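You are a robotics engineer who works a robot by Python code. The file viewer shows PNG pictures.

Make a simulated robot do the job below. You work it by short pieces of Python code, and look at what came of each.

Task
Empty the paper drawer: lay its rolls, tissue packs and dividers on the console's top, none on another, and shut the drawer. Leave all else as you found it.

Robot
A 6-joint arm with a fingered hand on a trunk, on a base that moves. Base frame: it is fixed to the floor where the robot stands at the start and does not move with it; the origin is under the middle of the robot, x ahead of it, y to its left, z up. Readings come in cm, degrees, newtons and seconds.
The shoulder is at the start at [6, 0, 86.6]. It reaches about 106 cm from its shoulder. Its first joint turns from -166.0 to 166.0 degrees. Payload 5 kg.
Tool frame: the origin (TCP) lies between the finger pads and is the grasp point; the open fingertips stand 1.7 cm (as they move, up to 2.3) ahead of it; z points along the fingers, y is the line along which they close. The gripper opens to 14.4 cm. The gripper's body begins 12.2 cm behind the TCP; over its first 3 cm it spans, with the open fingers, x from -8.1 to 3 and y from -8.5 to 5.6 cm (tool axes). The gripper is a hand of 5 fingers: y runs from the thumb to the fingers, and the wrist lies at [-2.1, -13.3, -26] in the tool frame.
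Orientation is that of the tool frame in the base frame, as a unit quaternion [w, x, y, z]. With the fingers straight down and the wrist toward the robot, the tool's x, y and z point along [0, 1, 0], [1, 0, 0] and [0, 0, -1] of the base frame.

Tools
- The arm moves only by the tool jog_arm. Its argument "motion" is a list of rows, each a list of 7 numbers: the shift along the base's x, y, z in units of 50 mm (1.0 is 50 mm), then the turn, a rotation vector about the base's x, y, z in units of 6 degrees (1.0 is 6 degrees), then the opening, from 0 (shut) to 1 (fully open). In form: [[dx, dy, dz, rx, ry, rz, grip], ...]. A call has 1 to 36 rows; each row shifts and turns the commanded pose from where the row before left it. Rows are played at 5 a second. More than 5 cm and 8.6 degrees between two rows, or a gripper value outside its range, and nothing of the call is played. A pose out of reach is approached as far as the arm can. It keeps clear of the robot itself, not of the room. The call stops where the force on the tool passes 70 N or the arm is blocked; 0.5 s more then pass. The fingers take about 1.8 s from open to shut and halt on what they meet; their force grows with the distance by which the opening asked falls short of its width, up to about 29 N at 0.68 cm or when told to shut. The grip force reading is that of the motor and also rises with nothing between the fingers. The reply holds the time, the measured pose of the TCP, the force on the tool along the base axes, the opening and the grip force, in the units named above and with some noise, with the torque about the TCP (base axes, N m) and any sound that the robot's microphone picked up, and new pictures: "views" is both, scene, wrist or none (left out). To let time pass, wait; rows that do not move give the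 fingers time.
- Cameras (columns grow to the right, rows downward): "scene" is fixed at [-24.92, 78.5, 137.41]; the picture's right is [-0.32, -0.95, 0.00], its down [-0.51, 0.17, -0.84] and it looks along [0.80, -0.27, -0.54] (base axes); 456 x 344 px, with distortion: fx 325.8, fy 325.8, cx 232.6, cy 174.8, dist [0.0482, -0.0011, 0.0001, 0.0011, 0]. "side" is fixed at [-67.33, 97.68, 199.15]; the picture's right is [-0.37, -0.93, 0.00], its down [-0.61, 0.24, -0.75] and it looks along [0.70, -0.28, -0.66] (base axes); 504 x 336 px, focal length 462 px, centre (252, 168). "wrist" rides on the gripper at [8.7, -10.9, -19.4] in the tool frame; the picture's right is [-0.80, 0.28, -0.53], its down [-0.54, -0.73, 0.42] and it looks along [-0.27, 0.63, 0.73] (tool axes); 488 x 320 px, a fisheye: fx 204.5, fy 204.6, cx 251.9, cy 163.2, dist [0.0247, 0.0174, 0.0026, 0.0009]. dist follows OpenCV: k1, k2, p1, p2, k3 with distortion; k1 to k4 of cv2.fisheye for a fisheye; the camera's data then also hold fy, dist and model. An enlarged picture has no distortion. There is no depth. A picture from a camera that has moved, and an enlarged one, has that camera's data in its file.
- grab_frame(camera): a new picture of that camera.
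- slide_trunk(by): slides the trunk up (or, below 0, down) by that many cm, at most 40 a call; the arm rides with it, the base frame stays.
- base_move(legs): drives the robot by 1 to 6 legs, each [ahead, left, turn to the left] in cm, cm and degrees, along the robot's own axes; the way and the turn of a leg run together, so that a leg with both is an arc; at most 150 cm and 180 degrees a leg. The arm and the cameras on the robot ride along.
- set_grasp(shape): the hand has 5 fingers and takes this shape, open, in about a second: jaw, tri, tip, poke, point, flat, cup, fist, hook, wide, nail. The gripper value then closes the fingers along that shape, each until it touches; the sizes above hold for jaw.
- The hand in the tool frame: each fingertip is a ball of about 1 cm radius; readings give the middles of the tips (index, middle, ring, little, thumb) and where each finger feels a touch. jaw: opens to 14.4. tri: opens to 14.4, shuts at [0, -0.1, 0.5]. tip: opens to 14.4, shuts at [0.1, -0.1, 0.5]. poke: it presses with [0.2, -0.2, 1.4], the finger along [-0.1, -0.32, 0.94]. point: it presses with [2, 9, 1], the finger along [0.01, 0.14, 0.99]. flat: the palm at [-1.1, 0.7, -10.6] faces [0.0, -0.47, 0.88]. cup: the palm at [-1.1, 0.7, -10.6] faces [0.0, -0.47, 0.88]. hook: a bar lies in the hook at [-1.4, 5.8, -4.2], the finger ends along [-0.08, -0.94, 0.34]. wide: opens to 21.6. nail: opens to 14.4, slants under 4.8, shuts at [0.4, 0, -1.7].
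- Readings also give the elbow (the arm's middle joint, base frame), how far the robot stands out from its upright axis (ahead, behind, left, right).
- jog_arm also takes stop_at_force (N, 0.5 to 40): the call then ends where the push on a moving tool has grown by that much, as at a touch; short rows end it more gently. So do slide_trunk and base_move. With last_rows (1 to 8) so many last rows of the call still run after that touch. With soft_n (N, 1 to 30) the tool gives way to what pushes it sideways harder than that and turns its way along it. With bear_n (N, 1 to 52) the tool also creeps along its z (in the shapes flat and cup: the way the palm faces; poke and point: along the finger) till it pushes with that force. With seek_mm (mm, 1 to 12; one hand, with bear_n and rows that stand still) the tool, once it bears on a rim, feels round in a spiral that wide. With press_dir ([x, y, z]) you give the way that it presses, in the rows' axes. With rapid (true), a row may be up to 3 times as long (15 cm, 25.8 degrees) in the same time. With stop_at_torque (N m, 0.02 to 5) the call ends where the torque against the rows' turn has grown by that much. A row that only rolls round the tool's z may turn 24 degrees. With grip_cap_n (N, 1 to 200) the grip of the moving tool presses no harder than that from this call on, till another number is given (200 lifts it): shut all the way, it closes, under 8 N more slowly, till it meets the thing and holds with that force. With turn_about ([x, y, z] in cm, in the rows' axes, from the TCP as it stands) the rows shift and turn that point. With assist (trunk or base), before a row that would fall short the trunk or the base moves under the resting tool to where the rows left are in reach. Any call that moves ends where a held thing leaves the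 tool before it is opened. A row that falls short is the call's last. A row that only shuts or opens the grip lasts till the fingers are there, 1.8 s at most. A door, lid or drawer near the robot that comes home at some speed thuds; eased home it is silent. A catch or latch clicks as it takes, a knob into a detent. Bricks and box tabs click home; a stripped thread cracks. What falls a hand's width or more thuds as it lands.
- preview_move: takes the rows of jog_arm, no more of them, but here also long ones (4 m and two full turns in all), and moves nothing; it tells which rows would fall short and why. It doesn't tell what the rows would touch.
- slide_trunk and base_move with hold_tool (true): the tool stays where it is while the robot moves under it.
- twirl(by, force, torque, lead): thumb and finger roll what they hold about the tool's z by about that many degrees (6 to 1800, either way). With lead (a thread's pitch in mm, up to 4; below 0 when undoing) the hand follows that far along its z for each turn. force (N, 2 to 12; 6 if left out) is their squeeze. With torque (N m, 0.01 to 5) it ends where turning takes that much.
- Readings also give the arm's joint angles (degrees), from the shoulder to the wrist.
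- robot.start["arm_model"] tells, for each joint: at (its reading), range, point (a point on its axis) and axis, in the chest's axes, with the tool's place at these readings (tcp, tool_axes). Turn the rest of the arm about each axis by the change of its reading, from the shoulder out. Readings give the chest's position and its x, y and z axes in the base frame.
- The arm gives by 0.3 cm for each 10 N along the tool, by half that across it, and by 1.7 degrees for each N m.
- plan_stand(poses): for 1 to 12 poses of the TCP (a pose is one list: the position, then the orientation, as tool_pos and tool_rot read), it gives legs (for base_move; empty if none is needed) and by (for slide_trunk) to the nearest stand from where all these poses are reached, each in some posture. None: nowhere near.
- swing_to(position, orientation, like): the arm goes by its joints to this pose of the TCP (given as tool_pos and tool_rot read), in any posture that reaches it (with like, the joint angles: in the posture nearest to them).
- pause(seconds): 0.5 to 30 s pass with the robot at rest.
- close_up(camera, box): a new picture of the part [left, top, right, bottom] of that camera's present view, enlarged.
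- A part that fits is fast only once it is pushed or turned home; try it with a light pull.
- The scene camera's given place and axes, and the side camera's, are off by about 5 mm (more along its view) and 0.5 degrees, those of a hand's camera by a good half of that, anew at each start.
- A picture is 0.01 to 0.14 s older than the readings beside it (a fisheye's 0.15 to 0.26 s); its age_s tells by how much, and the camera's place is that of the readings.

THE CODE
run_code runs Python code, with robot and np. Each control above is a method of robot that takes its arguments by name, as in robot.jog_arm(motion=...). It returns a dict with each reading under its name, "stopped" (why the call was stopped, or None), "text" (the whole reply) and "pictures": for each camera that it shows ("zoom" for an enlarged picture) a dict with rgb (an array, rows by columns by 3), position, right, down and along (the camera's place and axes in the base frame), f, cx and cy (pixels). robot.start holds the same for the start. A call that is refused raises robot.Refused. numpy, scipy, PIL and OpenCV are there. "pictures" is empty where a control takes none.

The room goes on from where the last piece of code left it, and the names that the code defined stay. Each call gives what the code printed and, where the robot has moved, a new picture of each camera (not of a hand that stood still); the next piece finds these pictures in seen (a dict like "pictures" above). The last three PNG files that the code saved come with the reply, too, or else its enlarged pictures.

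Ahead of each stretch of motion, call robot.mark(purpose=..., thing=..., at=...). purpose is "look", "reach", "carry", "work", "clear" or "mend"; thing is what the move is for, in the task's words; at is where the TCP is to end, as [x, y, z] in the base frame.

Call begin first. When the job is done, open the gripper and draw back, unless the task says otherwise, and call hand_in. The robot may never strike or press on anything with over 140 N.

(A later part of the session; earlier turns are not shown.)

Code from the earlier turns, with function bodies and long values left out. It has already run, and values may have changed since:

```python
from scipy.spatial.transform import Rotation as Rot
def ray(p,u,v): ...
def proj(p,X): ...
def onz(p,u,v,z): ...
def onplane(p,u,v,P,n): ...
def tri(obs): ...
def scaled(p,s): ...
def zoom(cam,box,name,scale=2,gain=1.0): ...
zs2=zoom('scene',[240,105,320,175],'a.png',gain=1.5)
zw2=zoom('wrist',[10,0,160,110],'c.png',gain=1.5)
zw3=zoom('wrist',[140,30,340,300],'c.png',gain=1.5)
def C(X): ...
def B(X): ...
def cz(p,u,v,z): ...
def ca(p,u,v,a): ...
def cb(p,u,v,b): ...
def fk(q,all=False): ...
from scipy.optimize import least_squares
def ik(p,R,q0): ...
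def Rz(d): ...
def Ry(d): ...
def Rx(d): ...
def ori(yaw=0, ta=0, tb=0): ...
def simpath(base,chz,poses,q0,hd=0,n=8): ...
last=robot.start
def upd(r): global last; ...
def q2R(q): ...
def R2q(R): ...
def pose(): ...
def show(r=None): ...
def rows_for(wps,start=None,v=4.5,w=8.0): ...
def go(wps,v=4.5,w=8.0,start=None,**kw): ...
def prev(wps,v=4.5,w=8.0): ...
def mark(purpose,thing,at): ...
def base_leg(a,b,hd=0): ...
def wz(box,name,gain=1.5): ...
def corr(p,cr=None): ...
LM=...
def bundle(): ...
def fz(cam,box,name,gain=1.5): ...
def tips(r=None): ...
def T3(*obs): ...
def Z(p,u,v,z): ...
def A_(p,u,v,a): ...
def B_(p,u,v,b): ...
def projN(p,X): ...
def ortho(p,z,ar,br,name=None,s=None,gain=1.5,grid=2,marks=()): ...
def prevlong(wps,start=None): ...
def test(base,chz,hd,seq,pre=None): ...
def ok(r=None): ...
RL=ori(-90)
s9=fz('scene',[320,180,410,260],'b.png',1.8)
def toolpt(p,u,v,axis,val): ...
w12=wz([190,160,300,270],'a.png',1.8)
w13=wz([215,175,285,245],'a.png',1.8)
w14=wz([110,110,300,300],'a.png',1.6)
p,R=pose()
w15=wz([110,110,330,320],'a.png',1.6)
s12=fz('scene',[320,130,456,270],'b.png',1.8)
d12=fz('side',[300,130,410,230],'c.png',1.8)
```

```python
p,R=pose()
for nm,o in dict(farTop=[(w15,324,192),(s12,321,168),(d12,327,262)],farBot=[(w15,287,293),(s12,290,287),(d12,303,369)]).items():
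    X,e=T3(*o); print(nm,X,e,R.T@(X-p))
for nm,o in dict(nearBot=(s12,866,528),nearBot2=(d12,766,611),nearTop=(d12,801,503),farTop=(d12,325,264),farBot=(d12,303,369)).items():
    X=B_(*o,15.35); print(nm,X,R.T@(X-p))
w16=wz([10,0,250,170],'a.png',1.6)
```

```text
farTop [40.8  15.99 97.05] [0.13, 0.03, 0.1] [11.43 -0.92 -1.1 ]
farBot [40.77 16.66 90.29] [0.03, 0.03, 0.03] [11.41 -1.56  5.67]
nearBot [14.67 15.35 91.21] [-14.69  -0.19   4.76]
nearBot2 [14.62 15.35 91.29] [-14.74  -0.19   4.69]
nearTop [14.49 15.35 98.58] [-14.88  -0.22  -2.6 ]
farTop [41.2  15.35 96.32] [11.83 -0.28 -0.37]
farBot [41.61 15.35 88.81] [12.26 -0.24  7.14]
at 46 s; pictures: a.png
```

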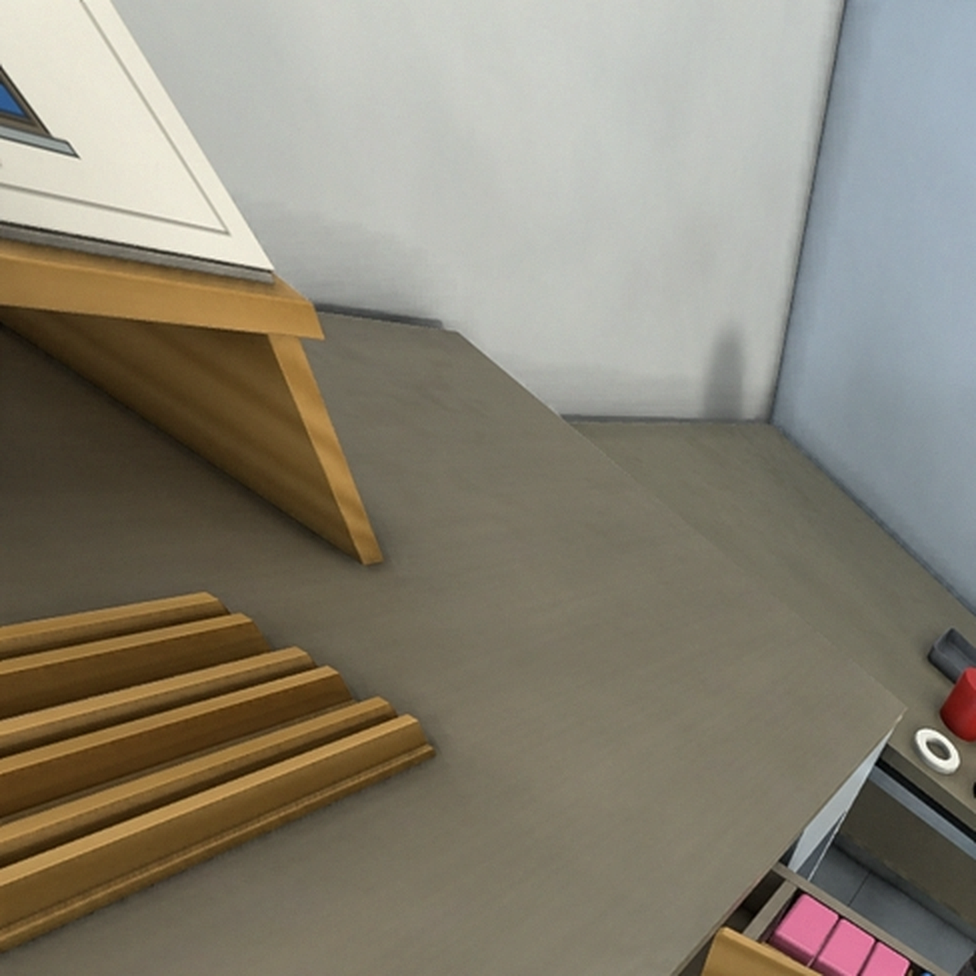

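```python
def fitplate(obs,p,R,Ln=25.5,H=None,c0=(-1.4,0,-1.25)):
    # obs: (pic,u,v,sx,sz): sx=+-1 end along tool x, sz 0 top / 1 bottom
    def f(x):
        Rp=Rot.from_rotvec(x[3:6]).as_matrix(); h=H or x[6]; res=[]
        for q,u,v,sx,sz in obs:
            X=p+R@(x[:3]+Rp@np.array([sx*Ln/2,0,sz*h]))
            o,d=ray(corr(q),u,v); w=B(X)-o; res+=list((w-d*(w@d))/0.15)
        pin=Rp.T@(np.array([0.1,-0.12,-0.95])-x[:3])
        res+=[pin[1]/0.1,(pin[2]-0.3)/0.15,(x[6]-7)/1]+list(x[3:6]/0.2)
        return res
    s=least_squares(f,[*c0,0,0,0,7]); x=s.x
    print('top centre',x[:3],'rot',np.degrees(x[3:6]),'H',x[6],'rms',np.sqrt(np.mean(s.fun**2)))
    return x[:3],Rot.from_rotvec(x[3:6]).as_matrix(),(H or x[6])
pc,Rp,Hh=fitplate([(w15,324,192,1,0),(s12,321,168,1,0),(d12,327,262,1,0),(w15,287,293,1,1),(s12,290,287,1,1),(d12,303,369,1,1),(s12,866,528,-1,1),(d12,766,611,-1,1),(d12,802,501,-1,0)],p,R)
print('legR',T3((w16,383,561),(zs2,501,374),(zw2,669,796)),'BR',T3((w16,456,331),(zs2,560,36),(zw3,524,151)))
for z in (86.0,86.3): print(z,'legR',Z(w16,383,561,z),'BR',Z(w16,456,331,z),'FR',Z(w16,905,710,z),'rackFR',Z(w16,434,753,z))
```

```text
top centre [-1.49  0.08 -1.27] rot [ 4.68  0.11 -5.68] H 6.814492844232193 rms 0.7308965564460418
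legR (array([71.33,  0.52, 86.1 ]), [0.09, 0.08, 0.01]) BR (array([ 91.19, -26.53,  85.91]), [0.15, 0.12, 0.04])
86.0 legR [71.58  0.39 86.  ] BR [ 91.31 -26.48  86.  ] FR [ 43.2  -25.75  86.  ] rackFR [60.05  9.99 86.  ]
86.3 legR [71.23  0.65 86.3 ] BR [ 90.75 -25.94  86.3 ] FR [ 43.14 -25.22  86.3 ] rackFR [59.82 10.15 86.3 ]
at 46 s; pictures: none, as the robot has not moved
```

```python
ZT=86.1
def rows_smooth(wps,start=None,v=4.7,w=8.3):
    p,R=start if start is not None else pose()
    Ps=[p];Rs=[R];Gs=[]
    for wp in wps:
        p1=np.array(wp[0],float) if wp[0] is not None else p
        R1=wp[1] if wp[1] is not None else R
        vv=wp[3] if len(wp)>3 else v
        rv=Rot.from_matrix(R1@R.T).as_rotvec()
        n=int(max(1,np.ceil(np.linalg.norm(p1-p)/vv-1e-6),np.ceil(np.degrees(np.linalg.norm(rv))/w-1e-6)))
        if len(wp)>4: n=max(n,wp[4])
        for i in range(1,n+1):
            Ps.append(p+(p1-p)*i/n); Rs.append(Rot.from_rotvec(rv*i/n).as_matrix()@R); Gs.append(wp[2])
        p,R=p1,R1
    Ps=[Ps[0]]*2+Ps+[Ps[-1]]*2; Rs=[Rs[0]]*2+Rs+[Rs[-1]]*2; Gs=[Gs[0]]+Gs+[Gs[-1]]
    P2=[.25*Ps[i-1]+.5*Ps[i]+.25*Ps[i+1] for i in range(1,len(Ps)-1)]
    R2=[Rot.from_matrix([Rs[i-1],Rs[i],Rs[i+1]]).mean([.25,.5,.25]).as_matrix() for i in range(1,len(Ps)-1)]
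    return [[float(x) for x in (*(B(P2[i+1]-P2[i])/5),*(B(Rot.from_matrix(R2[i+1]@R2[i].T).as_rotvec(degrees=True))/6),Gs[i])] for i in range(len(P2)-1)]
class Halt(Exception): pass
def flow(wps,v=4.7,w=8.3,check=True,quiet=False,**kw):
    rows=rows_smooth(wps,None,v,w)
    if check:
        pr=rows if len(rows)<=36 else rows_for(wps,None,10,17)
        t=robot.preview_move(motion=pr)['text']
        if not t.startswith('every') and 'assist' not in kw: print(t); raise Halt('preview')
    while rows:
        r=upd(robot.jog_arm(motion=rows[:36],**kw)); rows=rows[36:]
        if not ok(r): show(r); raise Halt('stopped')
    if not quiet: show(r)
    return r
def plate_tcp(bot,Rplate,pc,Rp,Hh):
    Rt=Rplate@Rp.T
    return np.array(bot,float)-Rt@(pc+Rp@np.array([0,0,Hh])),Rt
PT,RT=plate_tcp((88.8,-13.4,ZT+0.15),ori(0,43),pc,Rp,Hh); print(PT,RT)
mark('carry','divider',PT)
flow([((45,-4,97),ori(-35,15),0),((66,PT[1]-.3,93.5),RT,0),(PT+[-3,0,2.2],RT,0),(PT+[0,0,1.5],RT,0,2)])
print(last['fingertips'])
w17=wz([100,60,330,300],'a.png',1.6)
s13=fz('scene',[270,70,380,150],'b.png',1.8)
d13=fz('side',[280,60,380,140],'c.png',1.8)
```

```text
[ 85.14 -11.92  90.42] [[ 0.07  0.67  0.74]
 [ 1.   -0.1  -0.01]
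 [ 0.07  0.74 -0.67]]
t 51.9 stopped None | tcp [ 85.07 -11.78  92.15] y [ 0.67 -0.1   0.74] z [ 0.74 -0.01 -0.67] | F [-0.08 -0.18 -0.9 ] T [ 0.02 -0.01 -0.02] | w 0.0 gf 11.7
   q [26.5, 60.0, 0.0, 41.1, 95.8, 27.1, -108.9] chest [-15.04  20.38  89.6 ]
   > touch: [[0.14, 0.13, -0.8], -, -, -, [-0.07, -0.28, -0.81]]
   > joints allow a turn about the tool's z of: [20.0, -10.0]
[[0.6, 0.77, -1.68], [-1.2, -0.31, -8.4], [-3.67, -0.6, -9.28], [-5.2, -0.71, -9.94], [0.3, -1.13, -1.81]]
at 52 s; pictures: scene, wrist, side, a.png, b.png, c.png
```

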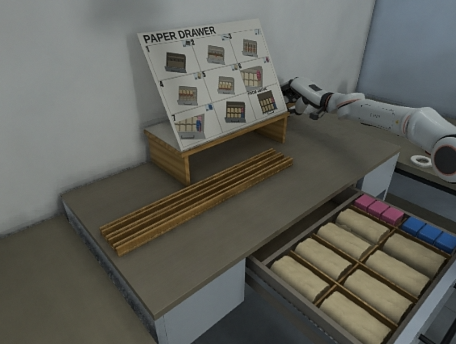

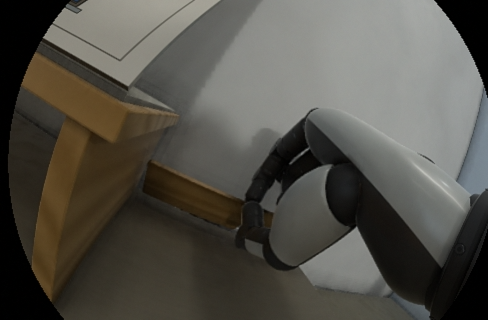

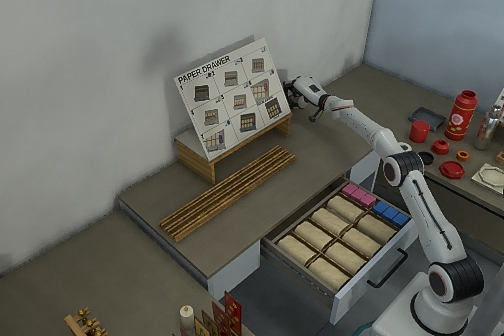

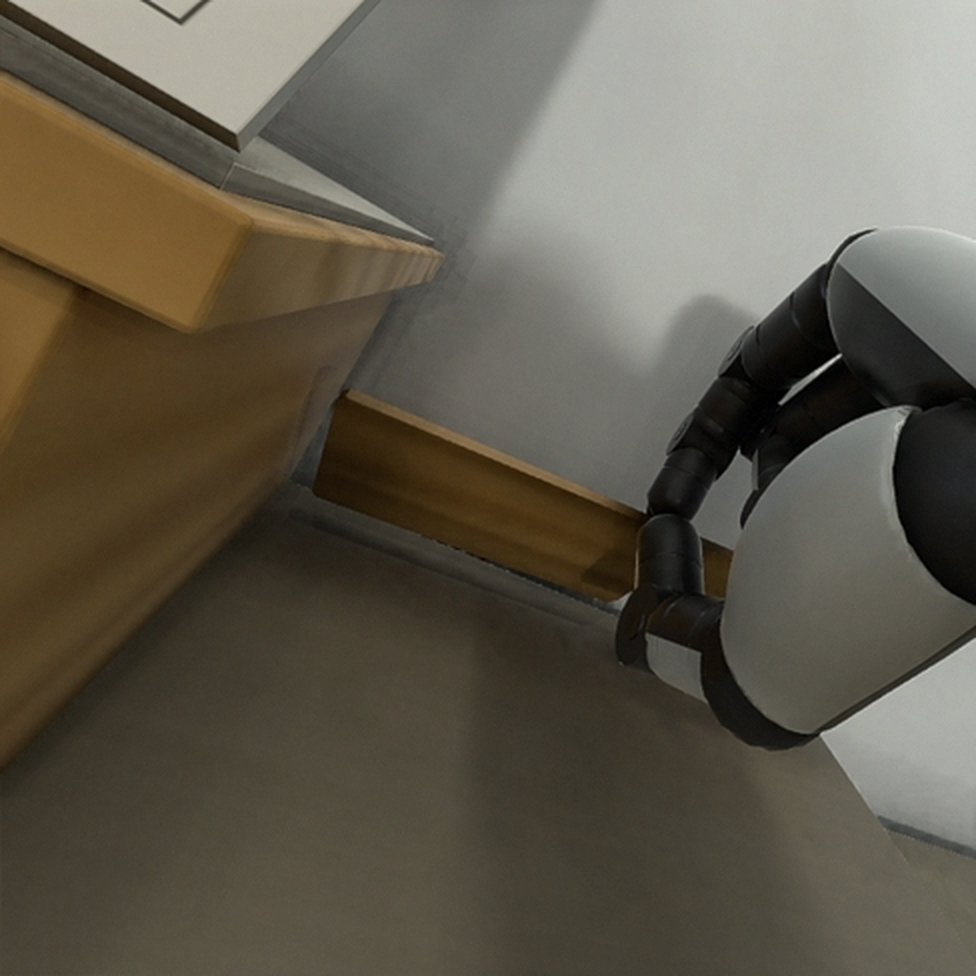

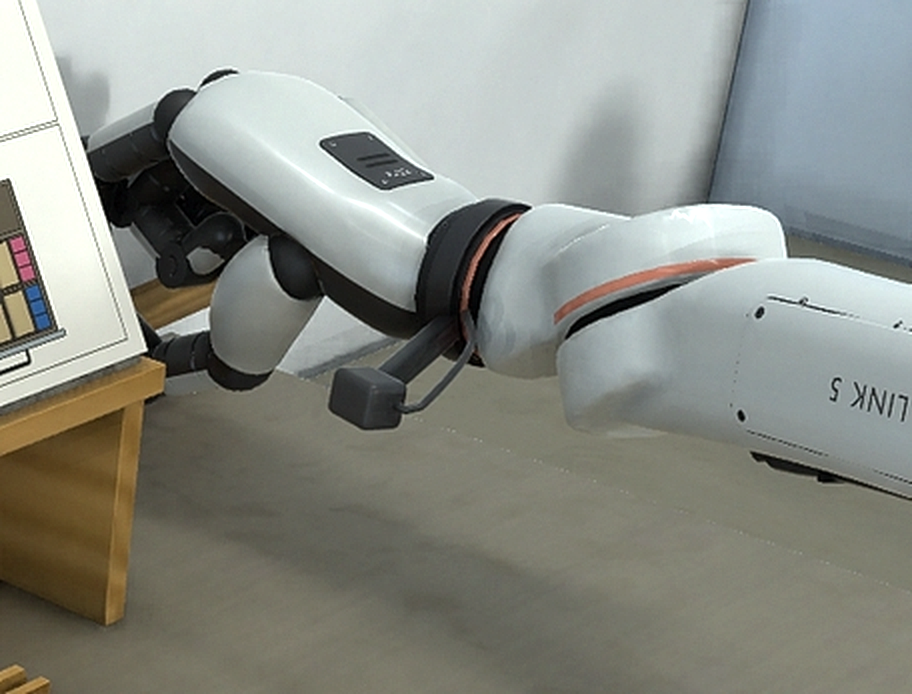

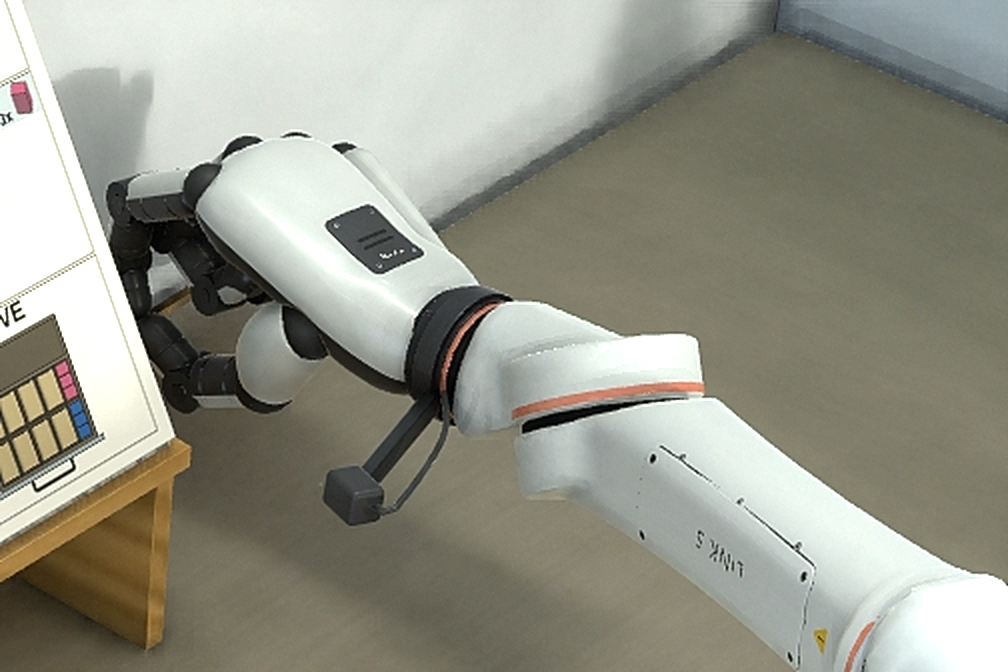

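```python
print('top',toolpt(w17,347,391,0,11.3),'was',toolpt(w15,324,192,0,11.3),'| bot',toolpt(w17,313,493,0,11.3),'was',toolpt(w15,287,293,0,11.3))
go([(PT+[0,0,-0.2],RT,0,0.4)],stop_at_force=1.8)
print(last['fingertips'])
w18=wz([100,60,330,300],'a.png',1.8)
```

```text
top [11.3  -1.67 -0.38] was [11.3  -1.67 -2.33] | bot [11.3  -1.66  9.51] was [11.3  -1.96  4.57]
t 53.2 stopped None | tcp [ 85.19 -12.03  90.23] y [ 0.67 -0.1   0.74] z [ 0.74 -0.   -0.67] | F [ 0.37 -0.16  0.2 ] T [ 0.02 -0.05  0.03] | w 0.0 gf 11.5
   q [26.7, 61.3, 0.0, 41.6, 99.4, 27.9, -113.3] chest [-15.04  20.38  89.6 ]
   > touch: [[0.08, 0.04, -0.77], -, -, -, [-0.05, -0.36, -0.91]]
   > joints allow a turn about the tool's z of: [20.0, -10.0]
[[0.6, 0.77, -1.68], [-1.2, -0.31, -8.4], [-3.67, -0.6, -9.28], [-5.2, -0.71, -9.94], [0.3, -1.13, -1.81]]
at 53 s; pictures: scene, wrist, side, a.png
```

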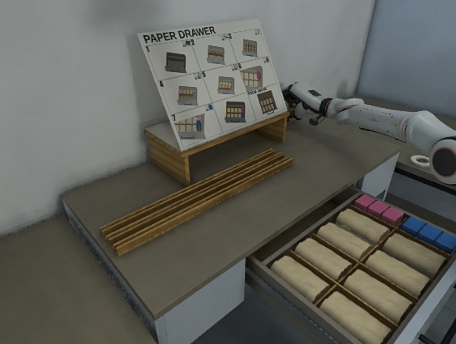

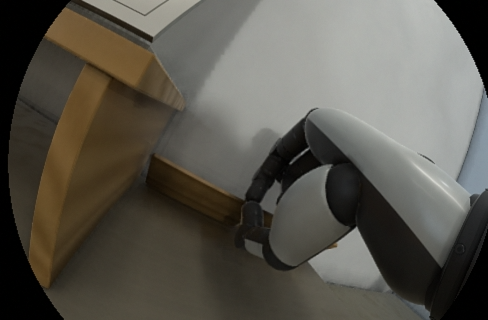

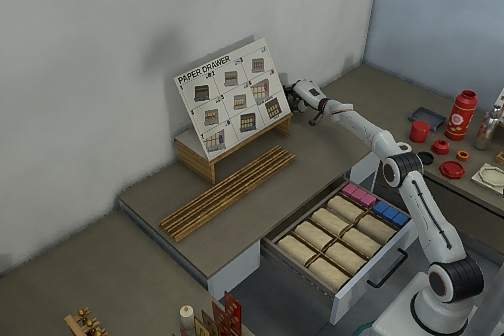

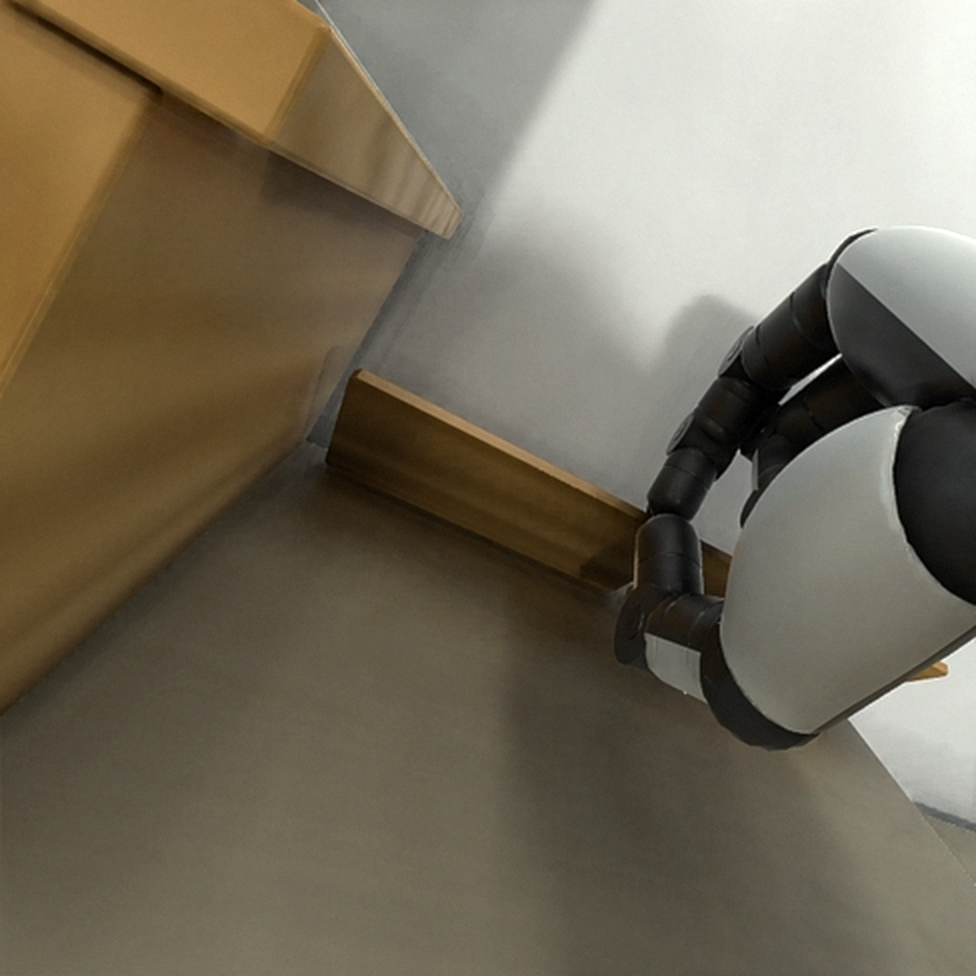

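```python
print(Z(w18,325,466,ZT),Z(w18,600,590,ZT))
p,R=pose()
mark('clear','divider',p+[-12,0,4])
go([(p+[0,0,-0.3],R,1.4/14.4),(p+[-0.4,0,-0.5],R,1.4/14.4),(p+[-1.0,0,-0.5],R,1.4/14.4),(p+[-2.0,0,-0.4],R,1.4/14.4),(p+[-4,0,0.6],R,1.4/14.4),(p+[-8,0,3],R,1.4/14.4)])
w19=wz([100,100,340,320],'a.png',1.8)
```

```text
[88.32 -0.75 86.1 ] [ 87.76 -12.44  86.1 ]
t 55.1 stopped None | tcp [ 77.07 -11.99  93.24] y [ 0.67 -0.11  0.74] z [ 0.74 -0.01 -0.67] | F [ 1.02 -0.66 -1.1 ] T [ 0.02 -0.02 -0.01] | w 1.41 gf 0.0
   q [29.7, 43.4, 0.0, 68.7, 111.3, 34.9, -131.2] chest [-15.06  20.39  89.6 ]
   > joints allow a turn about the tool's z of: [20.0, -50.0]
at 55 s; pictures: scene, wrist, side, a.png
```

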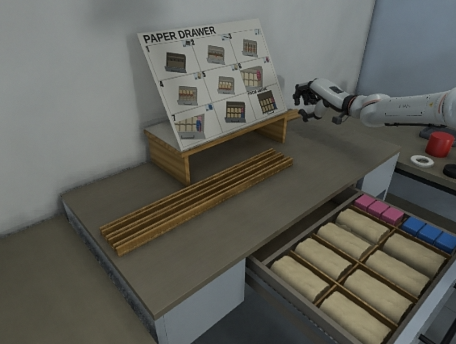

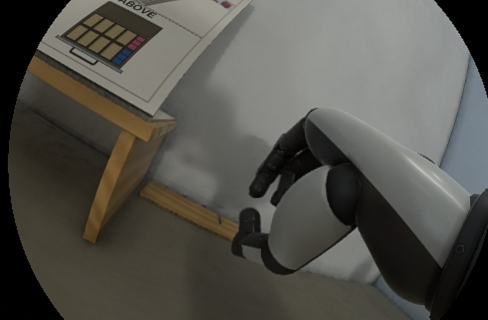

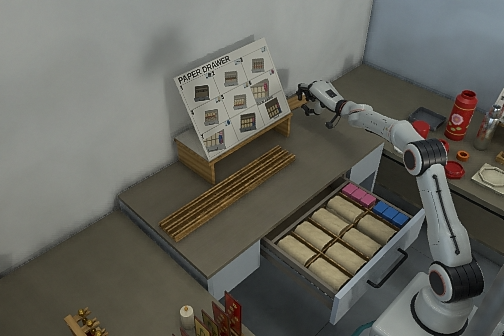

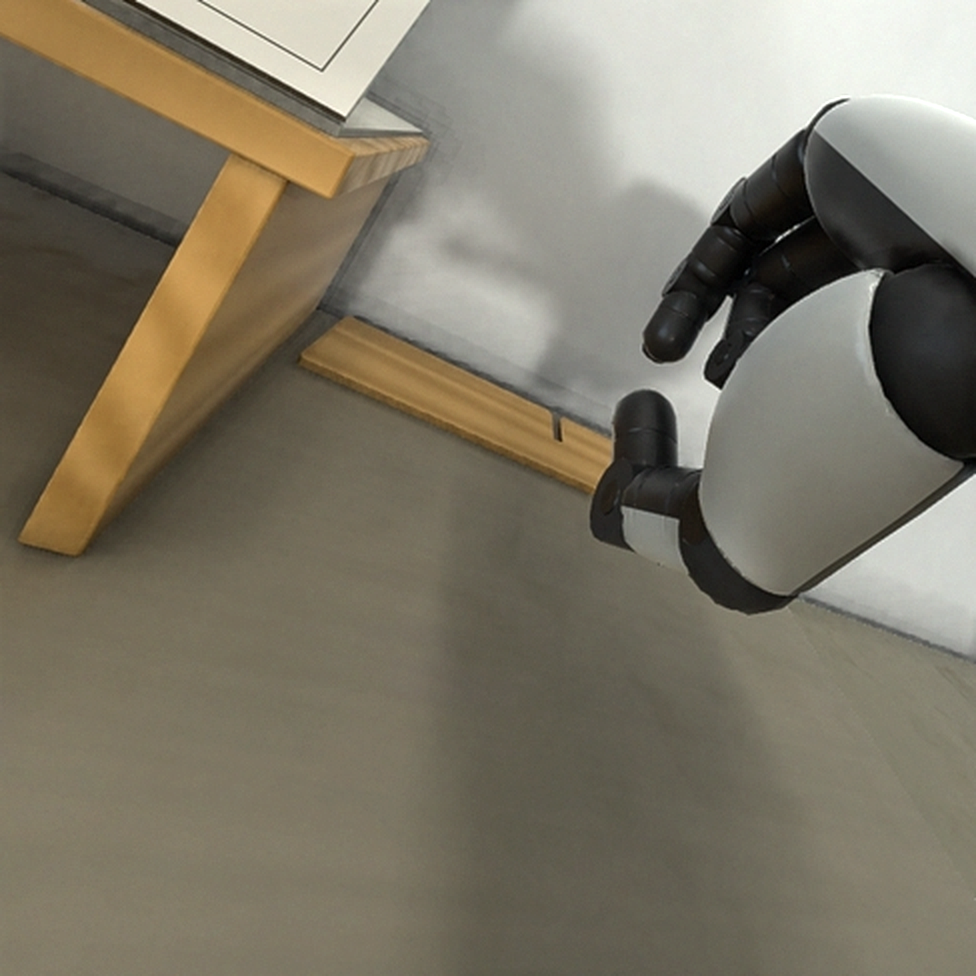

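```python
print([Z(w19,*uv,ZT+.35) for uv in [(351,316),(301,357),(590,483),(555,411)]])
RR=ori(90); gn=0.95/14.4
mark('reach','divider',[30,24.43,78.2])
flow([((58,-2,95),ori(20,28),gn),((35,20,91),ori(80,3),gn),((30,24.43,85),RR,gn),((30,24.43,80.3),RR,gn,2.5)])
print(last['fingertips'])
w20=wz([190,160,300,270],'a.png',1.8)
ortho(w20,79.6,(20,34),(17,31),'b.png',grid=1)
```

```text
[array([90.26, -1.  , 86.45]), array([83.38, -0.37, 86.45]), array([ 82.34, -14.8 ,  86.45]), array([ 89.36, -13.68,  86.45])]
t 60.1 stopped None | tcp [29.95 24.46 80.17] y [-0.01  1.   -0.  ] z [-0.01 -0.   -1.  ] | F [0.39 0.92 0.3 ] T [-0.01  0.03 -0.01] | w 0.94 gf 0.0
   q [12.7, 2.9, 0.0, 119.3, 13.1, 85.6, -144.4] chest [-15.12  20.42  89.59]
   > joints allow a turn about the tool's z of: [70.0, -30.0]
[[0.41, 1.63, -1.58], [-1.21, -0.42, -6.62], [-3.5, -0.98, -7.84], [-5.15, -1.1, -8.73], [0.28, -1.59, -1.74]]
at 60 s; pictures: scene, wrist, side, a.png, b.png
```

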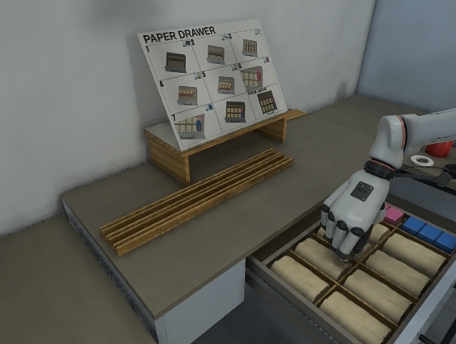

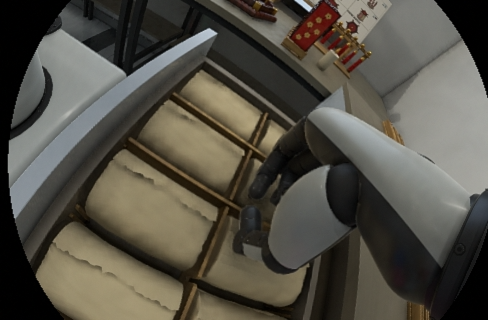

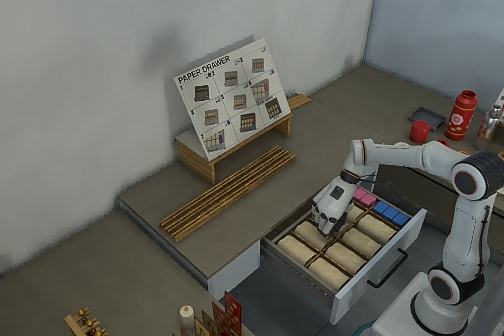

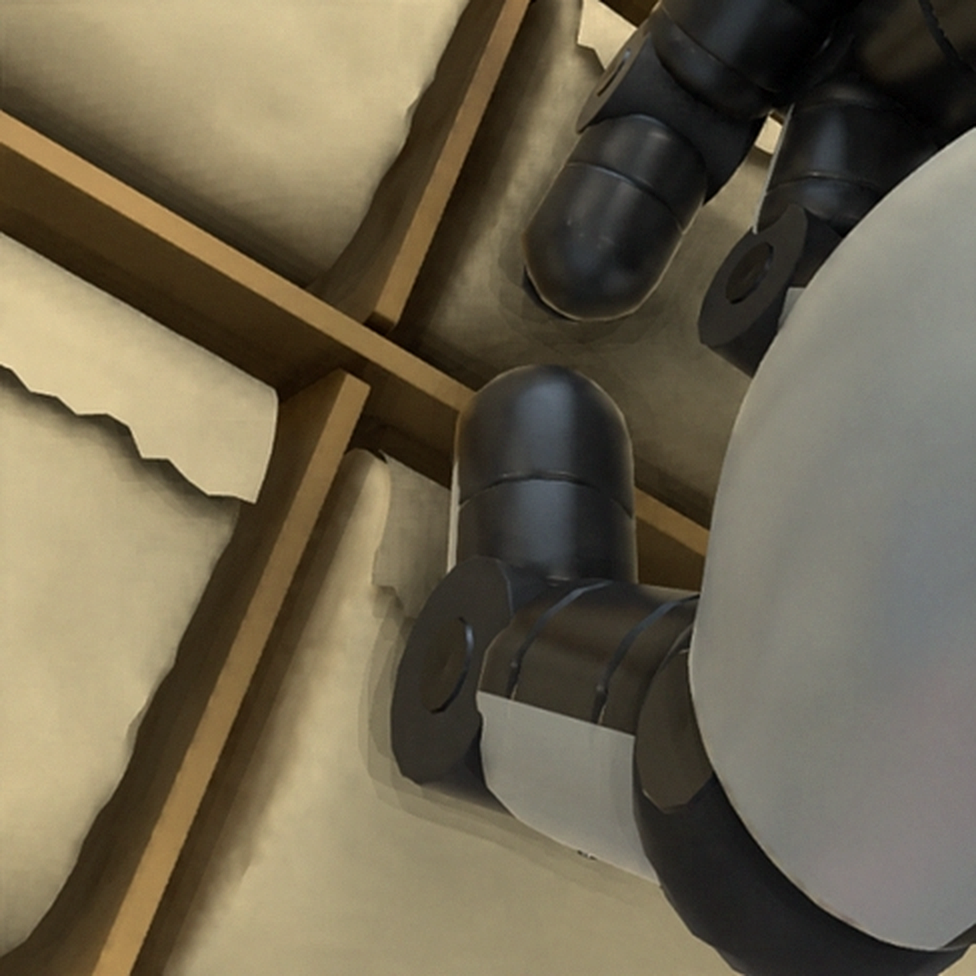

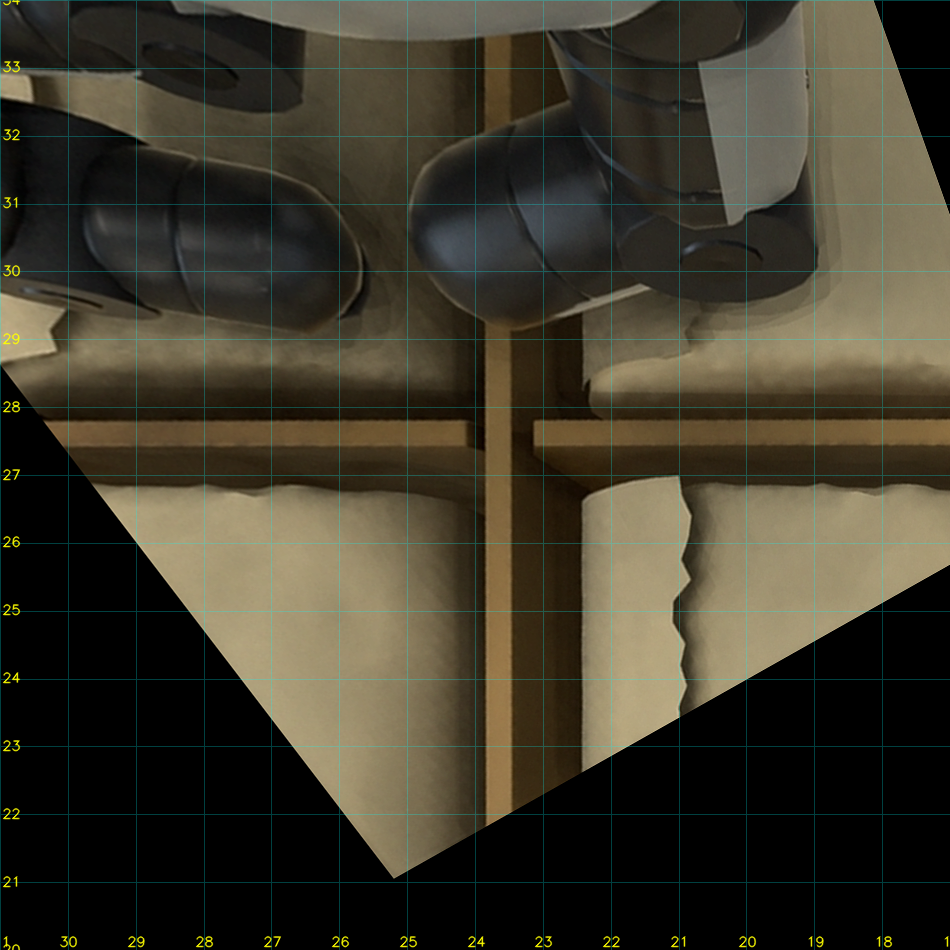

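```python
for nm,pp,uvs in [('w13',w13,[(20,85),(200,210),(400,340),(740,525)]),('w12',w12,[(20,35),(250,180),(480,322),(680,440)])]:
    t=C(pp['tool'][0])
    print(nm,t,[toolpt(pp,*uv,2,t[2]-79.6) for uv in uvs])
LM['x3'].append((w20,370,350)); 
LM['legR'].append((w16,383,561)); LM['legR'].append((w19,80,555)); LM['BR'].append((w16,456,331)); LM['rackFR'].append((w16,434,753)); LM['stand'].append((w19,353,153)); LM['stand'].append((w17,252,221))
LM['x3'].append((w14,620,808)); LM['x3'].append((w15,425,652)); LM['x2'].append((s9,573,552))
L=bundle()
print([Z(w20,*uv,L['x3'][2]) for uv in [(20,143),(370,350),(680,528)]])
for nm,pp,uvs in [('w13',w13,[(20,85),(200,210),(400,340),(740,525)])]:
    t=C(pp['tool'][0]); print(nm,t,[toolpt(pp,*uv,2,t[2]-L['x3'][2]) for uv in uvs])
```

```text
w13 [29.3  15.14 78.22] [array([ 4.92, -0.18, -1.38]), array([ 3.23, -0.29, -1.38]), array([ 1.3 , -0.35, -1.38]), array([-2.12, -0.16, -1.38])]
w12 [29.29 15.09 78.18] [array([ 8.12, -0.27, -1.42]), array([ 4.88, -0.32, -1.42]), array([ 1.35, -0.33, -1.42]), array([-1.97, -0.28, -1.42])]
{'scene': array([ 0.77,  0.07, -0.05,  0.06,  0.  ,  0.04]), 'side': array([ 0.17, -0.23, -0.02,  0.09,  0.02,  0.03]), 'wrist': array([-0.27,  0.63,  0.56,  0.1 , -0.13,  0.05])} rms 0.664993160128858
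legR [71.32  0.58 85.89] [0.7, 1.0, 2.9, 2.3, 1.1]
legL [71.38  1.55 85.96] [1.3, 1.6, 0.6]
rackFR [59.82  9.98 85.89] [0.3, 0.3, 2.4, 3.5]
racktop [60.08  9.96 88.01] [0.8, 0.3, 2.8]
stand [71.18 -0.42 96.79] [0.5, 1.0, 4.7, 2.9, 10.8, 0.4]
cardc [72.05  1.05 97.97] [0.7, 0.9, 1.1, 1.9]
hL [42.9  29.97 77.02] [0.6, 0.4, 7.1, 2.7]
hR [42.93 12.03 76.99] [0.1, 0.9, 3.1, 0.6]
gapT [43.25 45.77 83.79] [0.7, 0.8, 1.0]
gapB [43.12 45.79 69.75] [0.9, 1.5, 0.1]
rackFL [59.62 66.78 86.17] [0.5, 0.9, 1.0]
BL [90.92 68.31 85.9 ] [1.4, 2.8, 0.9]
standFL [71.21 41.59 86.47] [0.9, 0.5, 5.4]
BR [ 91.24 -26.49  85.69] [0.7, 0.7, 1.9]
FLu [43.23 68.16 84.08] [0.4, 1.0, 1.4]
ring [ 37.75 -32.08  80.74] [2.2, 1.1, 1.3]
ox1 [27.9   6.18 79.28] [0.4, 1.9, 1.0]
ox2 [27.88 15.2  79.32] [1.3, 1.9, 0.4, 1.3]
ox3 [27.85 24.22 79.41] [0.6, 1.6, 0.4, 0.1]
ofar3 [40.64 24.24 79.46] [0.9, 0.7, 0.9]
x1 [27.82  6.66 79.65] [1.2, 1.5, 4.8]
x2 [27.8  15.56 79.69] [1.7, 2.3, 0.7]
x3 [27.68 24.18 79.14] [7.3, 5.6, 20.7, 6.5, 1.6]
far2 [40.62 15.52 79.5 ] [0.2, 0.1]
far3 [40.53 24.41 79.5 ] [0.0, 0.0]
near3 [14.97 24.38 79.49] [1.4, 0.6]
part [40.96  0.42 80.57] [0.3, 0.1]
longR [27.83  0.65 79.54] [0.8, 0.2]
[array([22.29, 23.87, 79.14]), array([27.73, 23.89, 79.14]), array([33.19, 23.97, 79.14])]
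w13 [29.3  15.14 78.22] [array([ 4.84,  0.13, -0.92]), array([ 3.12,  0.03, -0.92]), array([ 1.15, -0.03, -0.92]), array([-2.34,  0.16, -0.92])]
at 60 s; pictures: none, as the robot has not moved
```

```python
ZD=79.4
print([Z(w20,*uv,ZD) for uv in [(20,143),(370,350),(680,528)]])
go([((30,23.87,79.5),RR,gn,0.6),((30,23.87,77.7),RR,gn,0.3)],stop_at_force=5)
print(last['fingertips'])
if last['tool_pos'][2]<78.5:
    go([(None,None,0)]*3,grip_cap_n=12,bear_n=4)
    print(last['fingertips'])
w21=wz([215,175,285,245],'a.png',1.8)
```

```text
[array([22.28, 23.74, 79.4 ]), array([27.65, 23.75, 79.4 ]), array([33.04, 23.84, 79.4 ])]
t 62.4 stopped stopped in row 8: the force on the tool changed by as much as was asked; the commanded pose now lies on the row's line, as far along as the tool got | tcp [30.17 23.81 78.25] y [-0.  1.  0.] z [ 0.01  0.   -1.  ] | F [0.22 0.01 4.3 ] T [-0.03  0.02  0.02] | w 0.91 gf 0.0
   q [13.5, 4.5, 0.0, 120.4, 14.8, 82.8, -146.2] chest [-15.13  20.41  89.59]
   > joints allow a turn about the tool's z of: [70.0, -30.0]
   > stopped in row 8: the force on the tool changed by as much as was asked; the commanded pose now lies on the row's line, as far along as the tool got
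[[0.37, 1.42, -1.63], [-1.21, -0.42, -6.62], [-3.5, -0.98, -7.84], [-5.15, -1.1, -8.73], [0.35, -1.51, -1.79]]
t 63.9 stopped None | tcp [30.25 23.89 78.34] y [-0.  1.  0.] z [ 0.01  0.   -1.  ] | F [-0.72  0.85  2.7 ] T [-0.    0.04 -0.02] | w 0.0 gf 8.9
   q [13.5, 4.4, 0.0, 120.4, 14.7, 83.0, -146.1] chest [-15.13  20.42  89.59]
   > mean force: [-0.76, 0.25, 4.24]
   > touch: [[0.18, 0.43, -0.97], -, -, -, [-0.1, 0.14, -0.89]]
   > joints allow a turn about the tool's z of: [70.0, -30.0]
[[0.59, 1.16, -1.64], [-1.19, -0.49, -7.39], [-3.52, -1.01, -8.51], [-5.19, -1.01, -9.23], [0.25, -0.8, -1.74]]
at 64 s; pictures: scene, wrist, side, a.png
```

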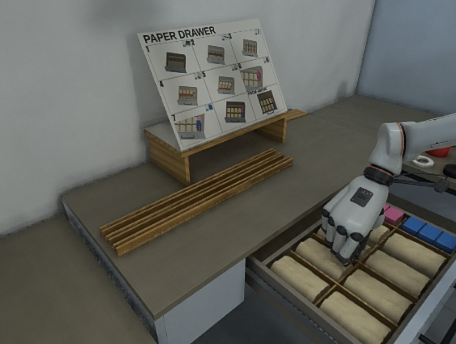

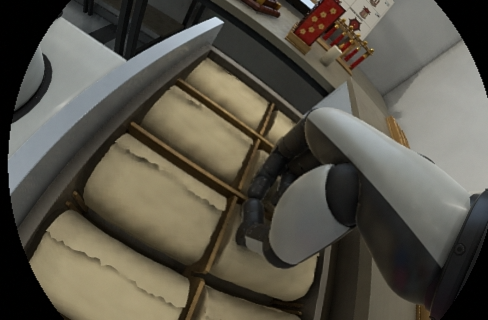

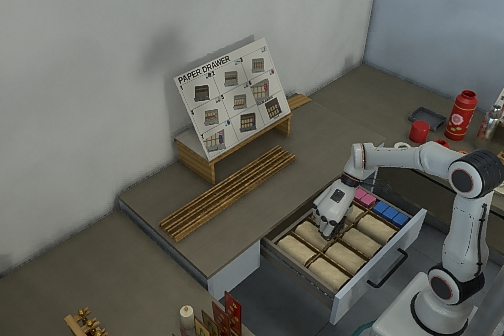

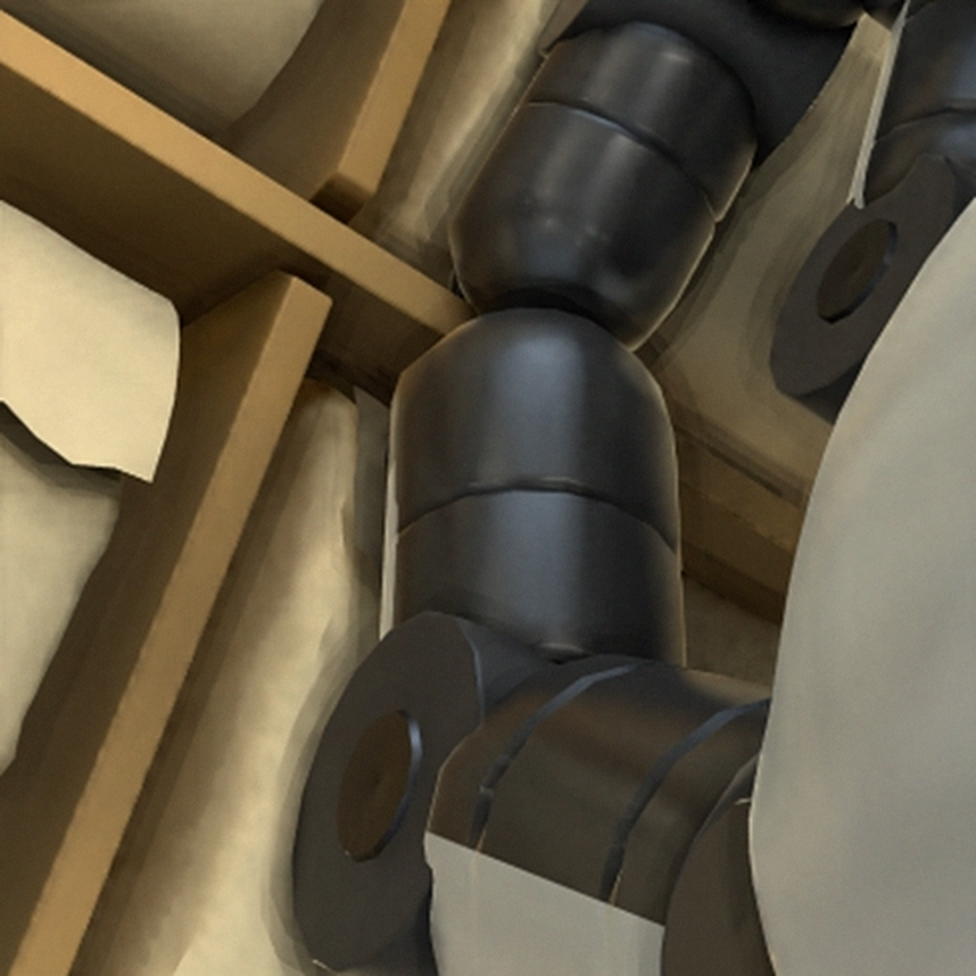

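```python
mark('carry','divider',[83,54,91])
p,R=pose()
go([(p+[0,0.1,1.2],RR,0,0.4),(p+[0,0.15,4.5],RR,0,0.9),((p[0],p[1]+.15,86.5),RR,0,1.2),((p[0],p[1]+.15,95),RR,0,2.2),((p[0],p[1]+.15,96),RR,0,1.0)])
print(last['fingertips'])
w22=wz([110,110,350,320],'a.png',1.6)
s14=fz('scene',[285,150,445,290],'b.png',1.8)
d14=fz('side',[280,150,390,240],'c.png',1.8)
```

```text
t 67.8 stopped None | tcp [30.19 24.04 95.81] y [ 0.  1. -0.] z [-0.01 -0.   -1.  ] | F [-0.01  0.22 -0.5 ] T [-0.02  0.02  0.01] | w 0.0 gf 12.1
   q [13.2, -3.6, 0.0, 103.6, 0.5, 109.3, -141.2] chest [-15.12  20.42  89.59]
   > touch: [[-0.09, 0.39, -0.85], -, -, -, [-0.18, 0.03, -0.77]]
   > joints allow a turn about the tool's z of: [60.0, -20.0]
[[0.5, 1.07, -1.59], [-1.19, -0.34, -8.14], [-3.54, -0.75, -9.19], [-5.31, -0.83, -9.9], [0.25, -0.8, -1.74]]
at 68 s; pictures: scene, wrist, side, a.png, b.png, c.png
```

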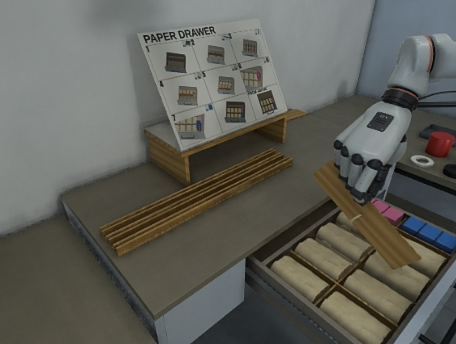

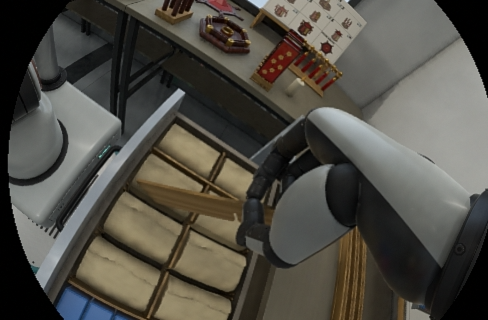

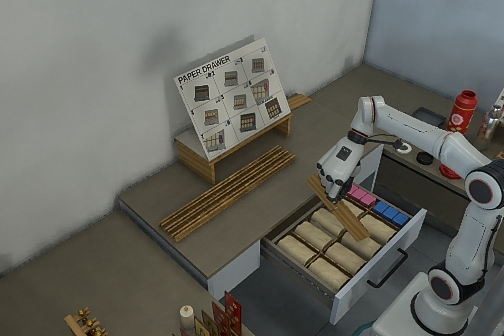

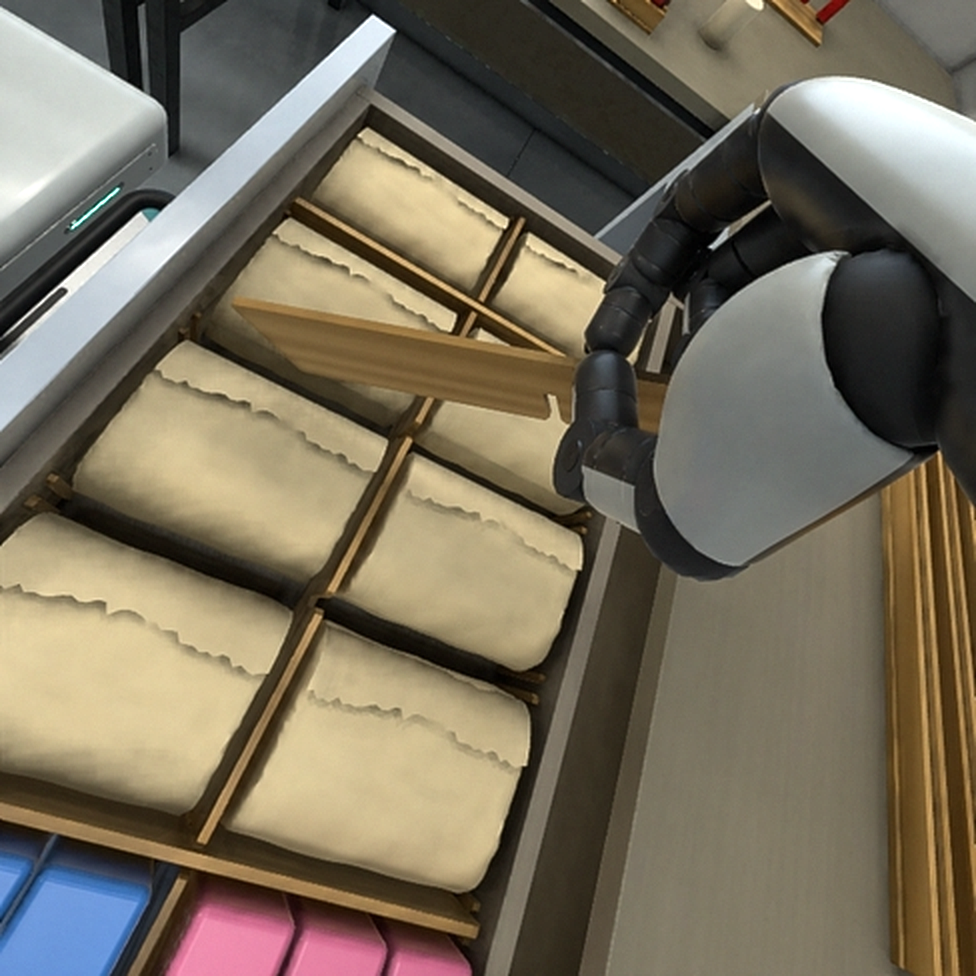

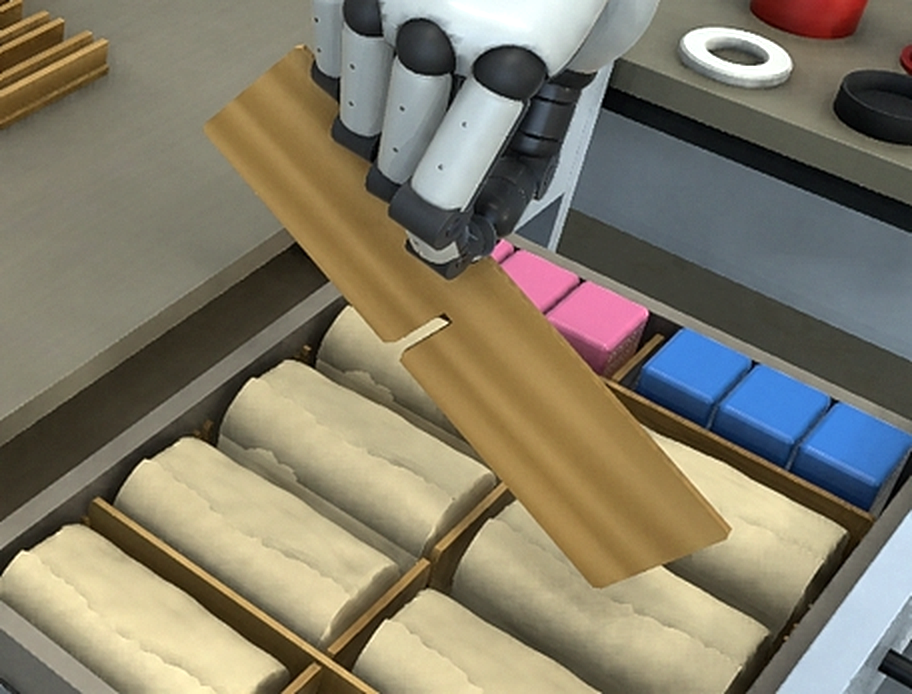

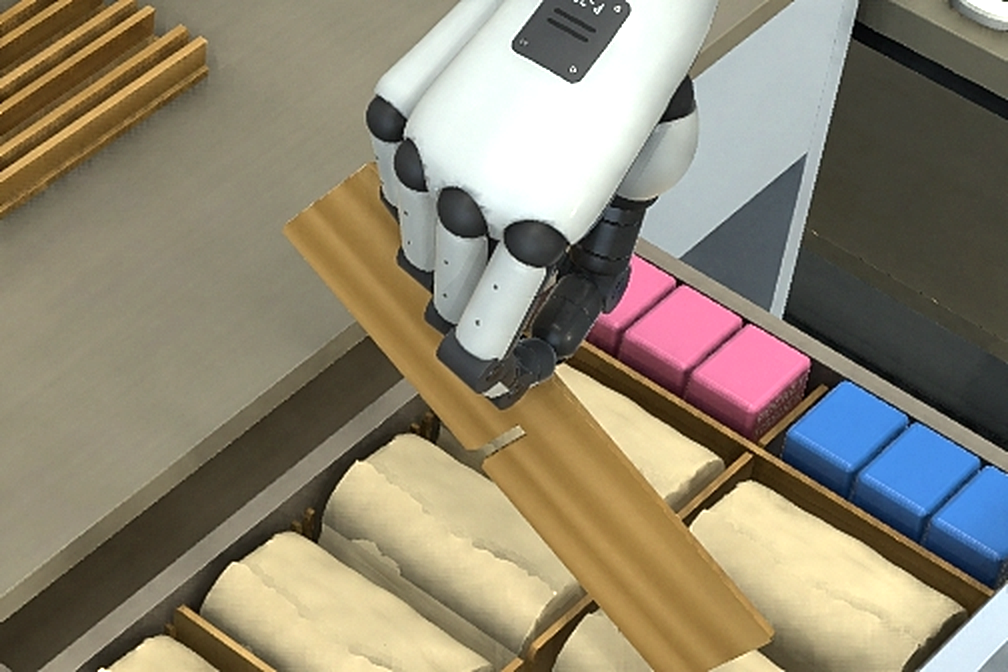

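```python
def fitplate(obs,p,R,pin,Ln=25.5,H=6.8):
    def f(x):
        Rp=Rot.from_rotvec(x[3:6]).as_matrix(); res=[]
        for q,u,v,sx,sz in obs:
            X=p+R@(x[:3]+Rp@np.array([sx*Ln/2,0,sz*H]))
            o,d=ray(corr(q),u,v); w=B(X)-o; res+=list((w-d*(w@d))/0.15)
        pp=Rp.T@(np.array(pin)-x[:3])
        res+=[pp[1]/0.1,(pp[2]-0.25)/0.15]+list(x[3:6]/np.array([.15,1,.15]))
        return res
    s=least_squares(f,[0,0,-1.2,0,0,0]); x=s.x; Rp=Rot.from_rotvec(x[3:6]).as_matrix()
    pp=Rp.T@(np.array(pin)-x[:3])
    print('top centre',x[:3],'rot',np.degrees(x[3:6]),'normal',Rp[:,1],'pinch in plate',pp,'rms',np.sqrt(np.mean(s.fun**2)))
    return x[:3],Rp,pp
p,R=pose()
pin=np.array([-0.13,0.2,-0.82])
pc,Rp,pp=fitplate([(s14,205,126,-1,1),(s14,301,45,-1,0),(s14,597,586,1,1),(s14,728,537,1,0),(d14,283,230,-1,1),(d14,370,163,-1,0),(d14,773,637,1,0),(w22,233,301,1,0)],p,R,pin)
for sx in (1,-1):
    for sz in (0,1): print(sx,sz,p+R@(pc+Rp@np.array([sx*12.75,0,sz*6.8])))
sL=fz('scene',[50,110,210,270],'a.png',1.6)
```

```text
top centre [ 2.07 -0.03  0.37] rot [ -4.81 -33.74  -6.6 ] normal [ 0.13  0.99 -0.05] pinch in plate [-2.5  -0.01  0.25] rms 0.8271110469901694
1 0 [17.54 22.97 88.41]
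1 1 [21.24 23.7  82.75]
-1 0 [ 38.69  25.07 102.5 ]
-1 1 [42.39 25.8  96.84]
at 68 s; pictures: a.png
```

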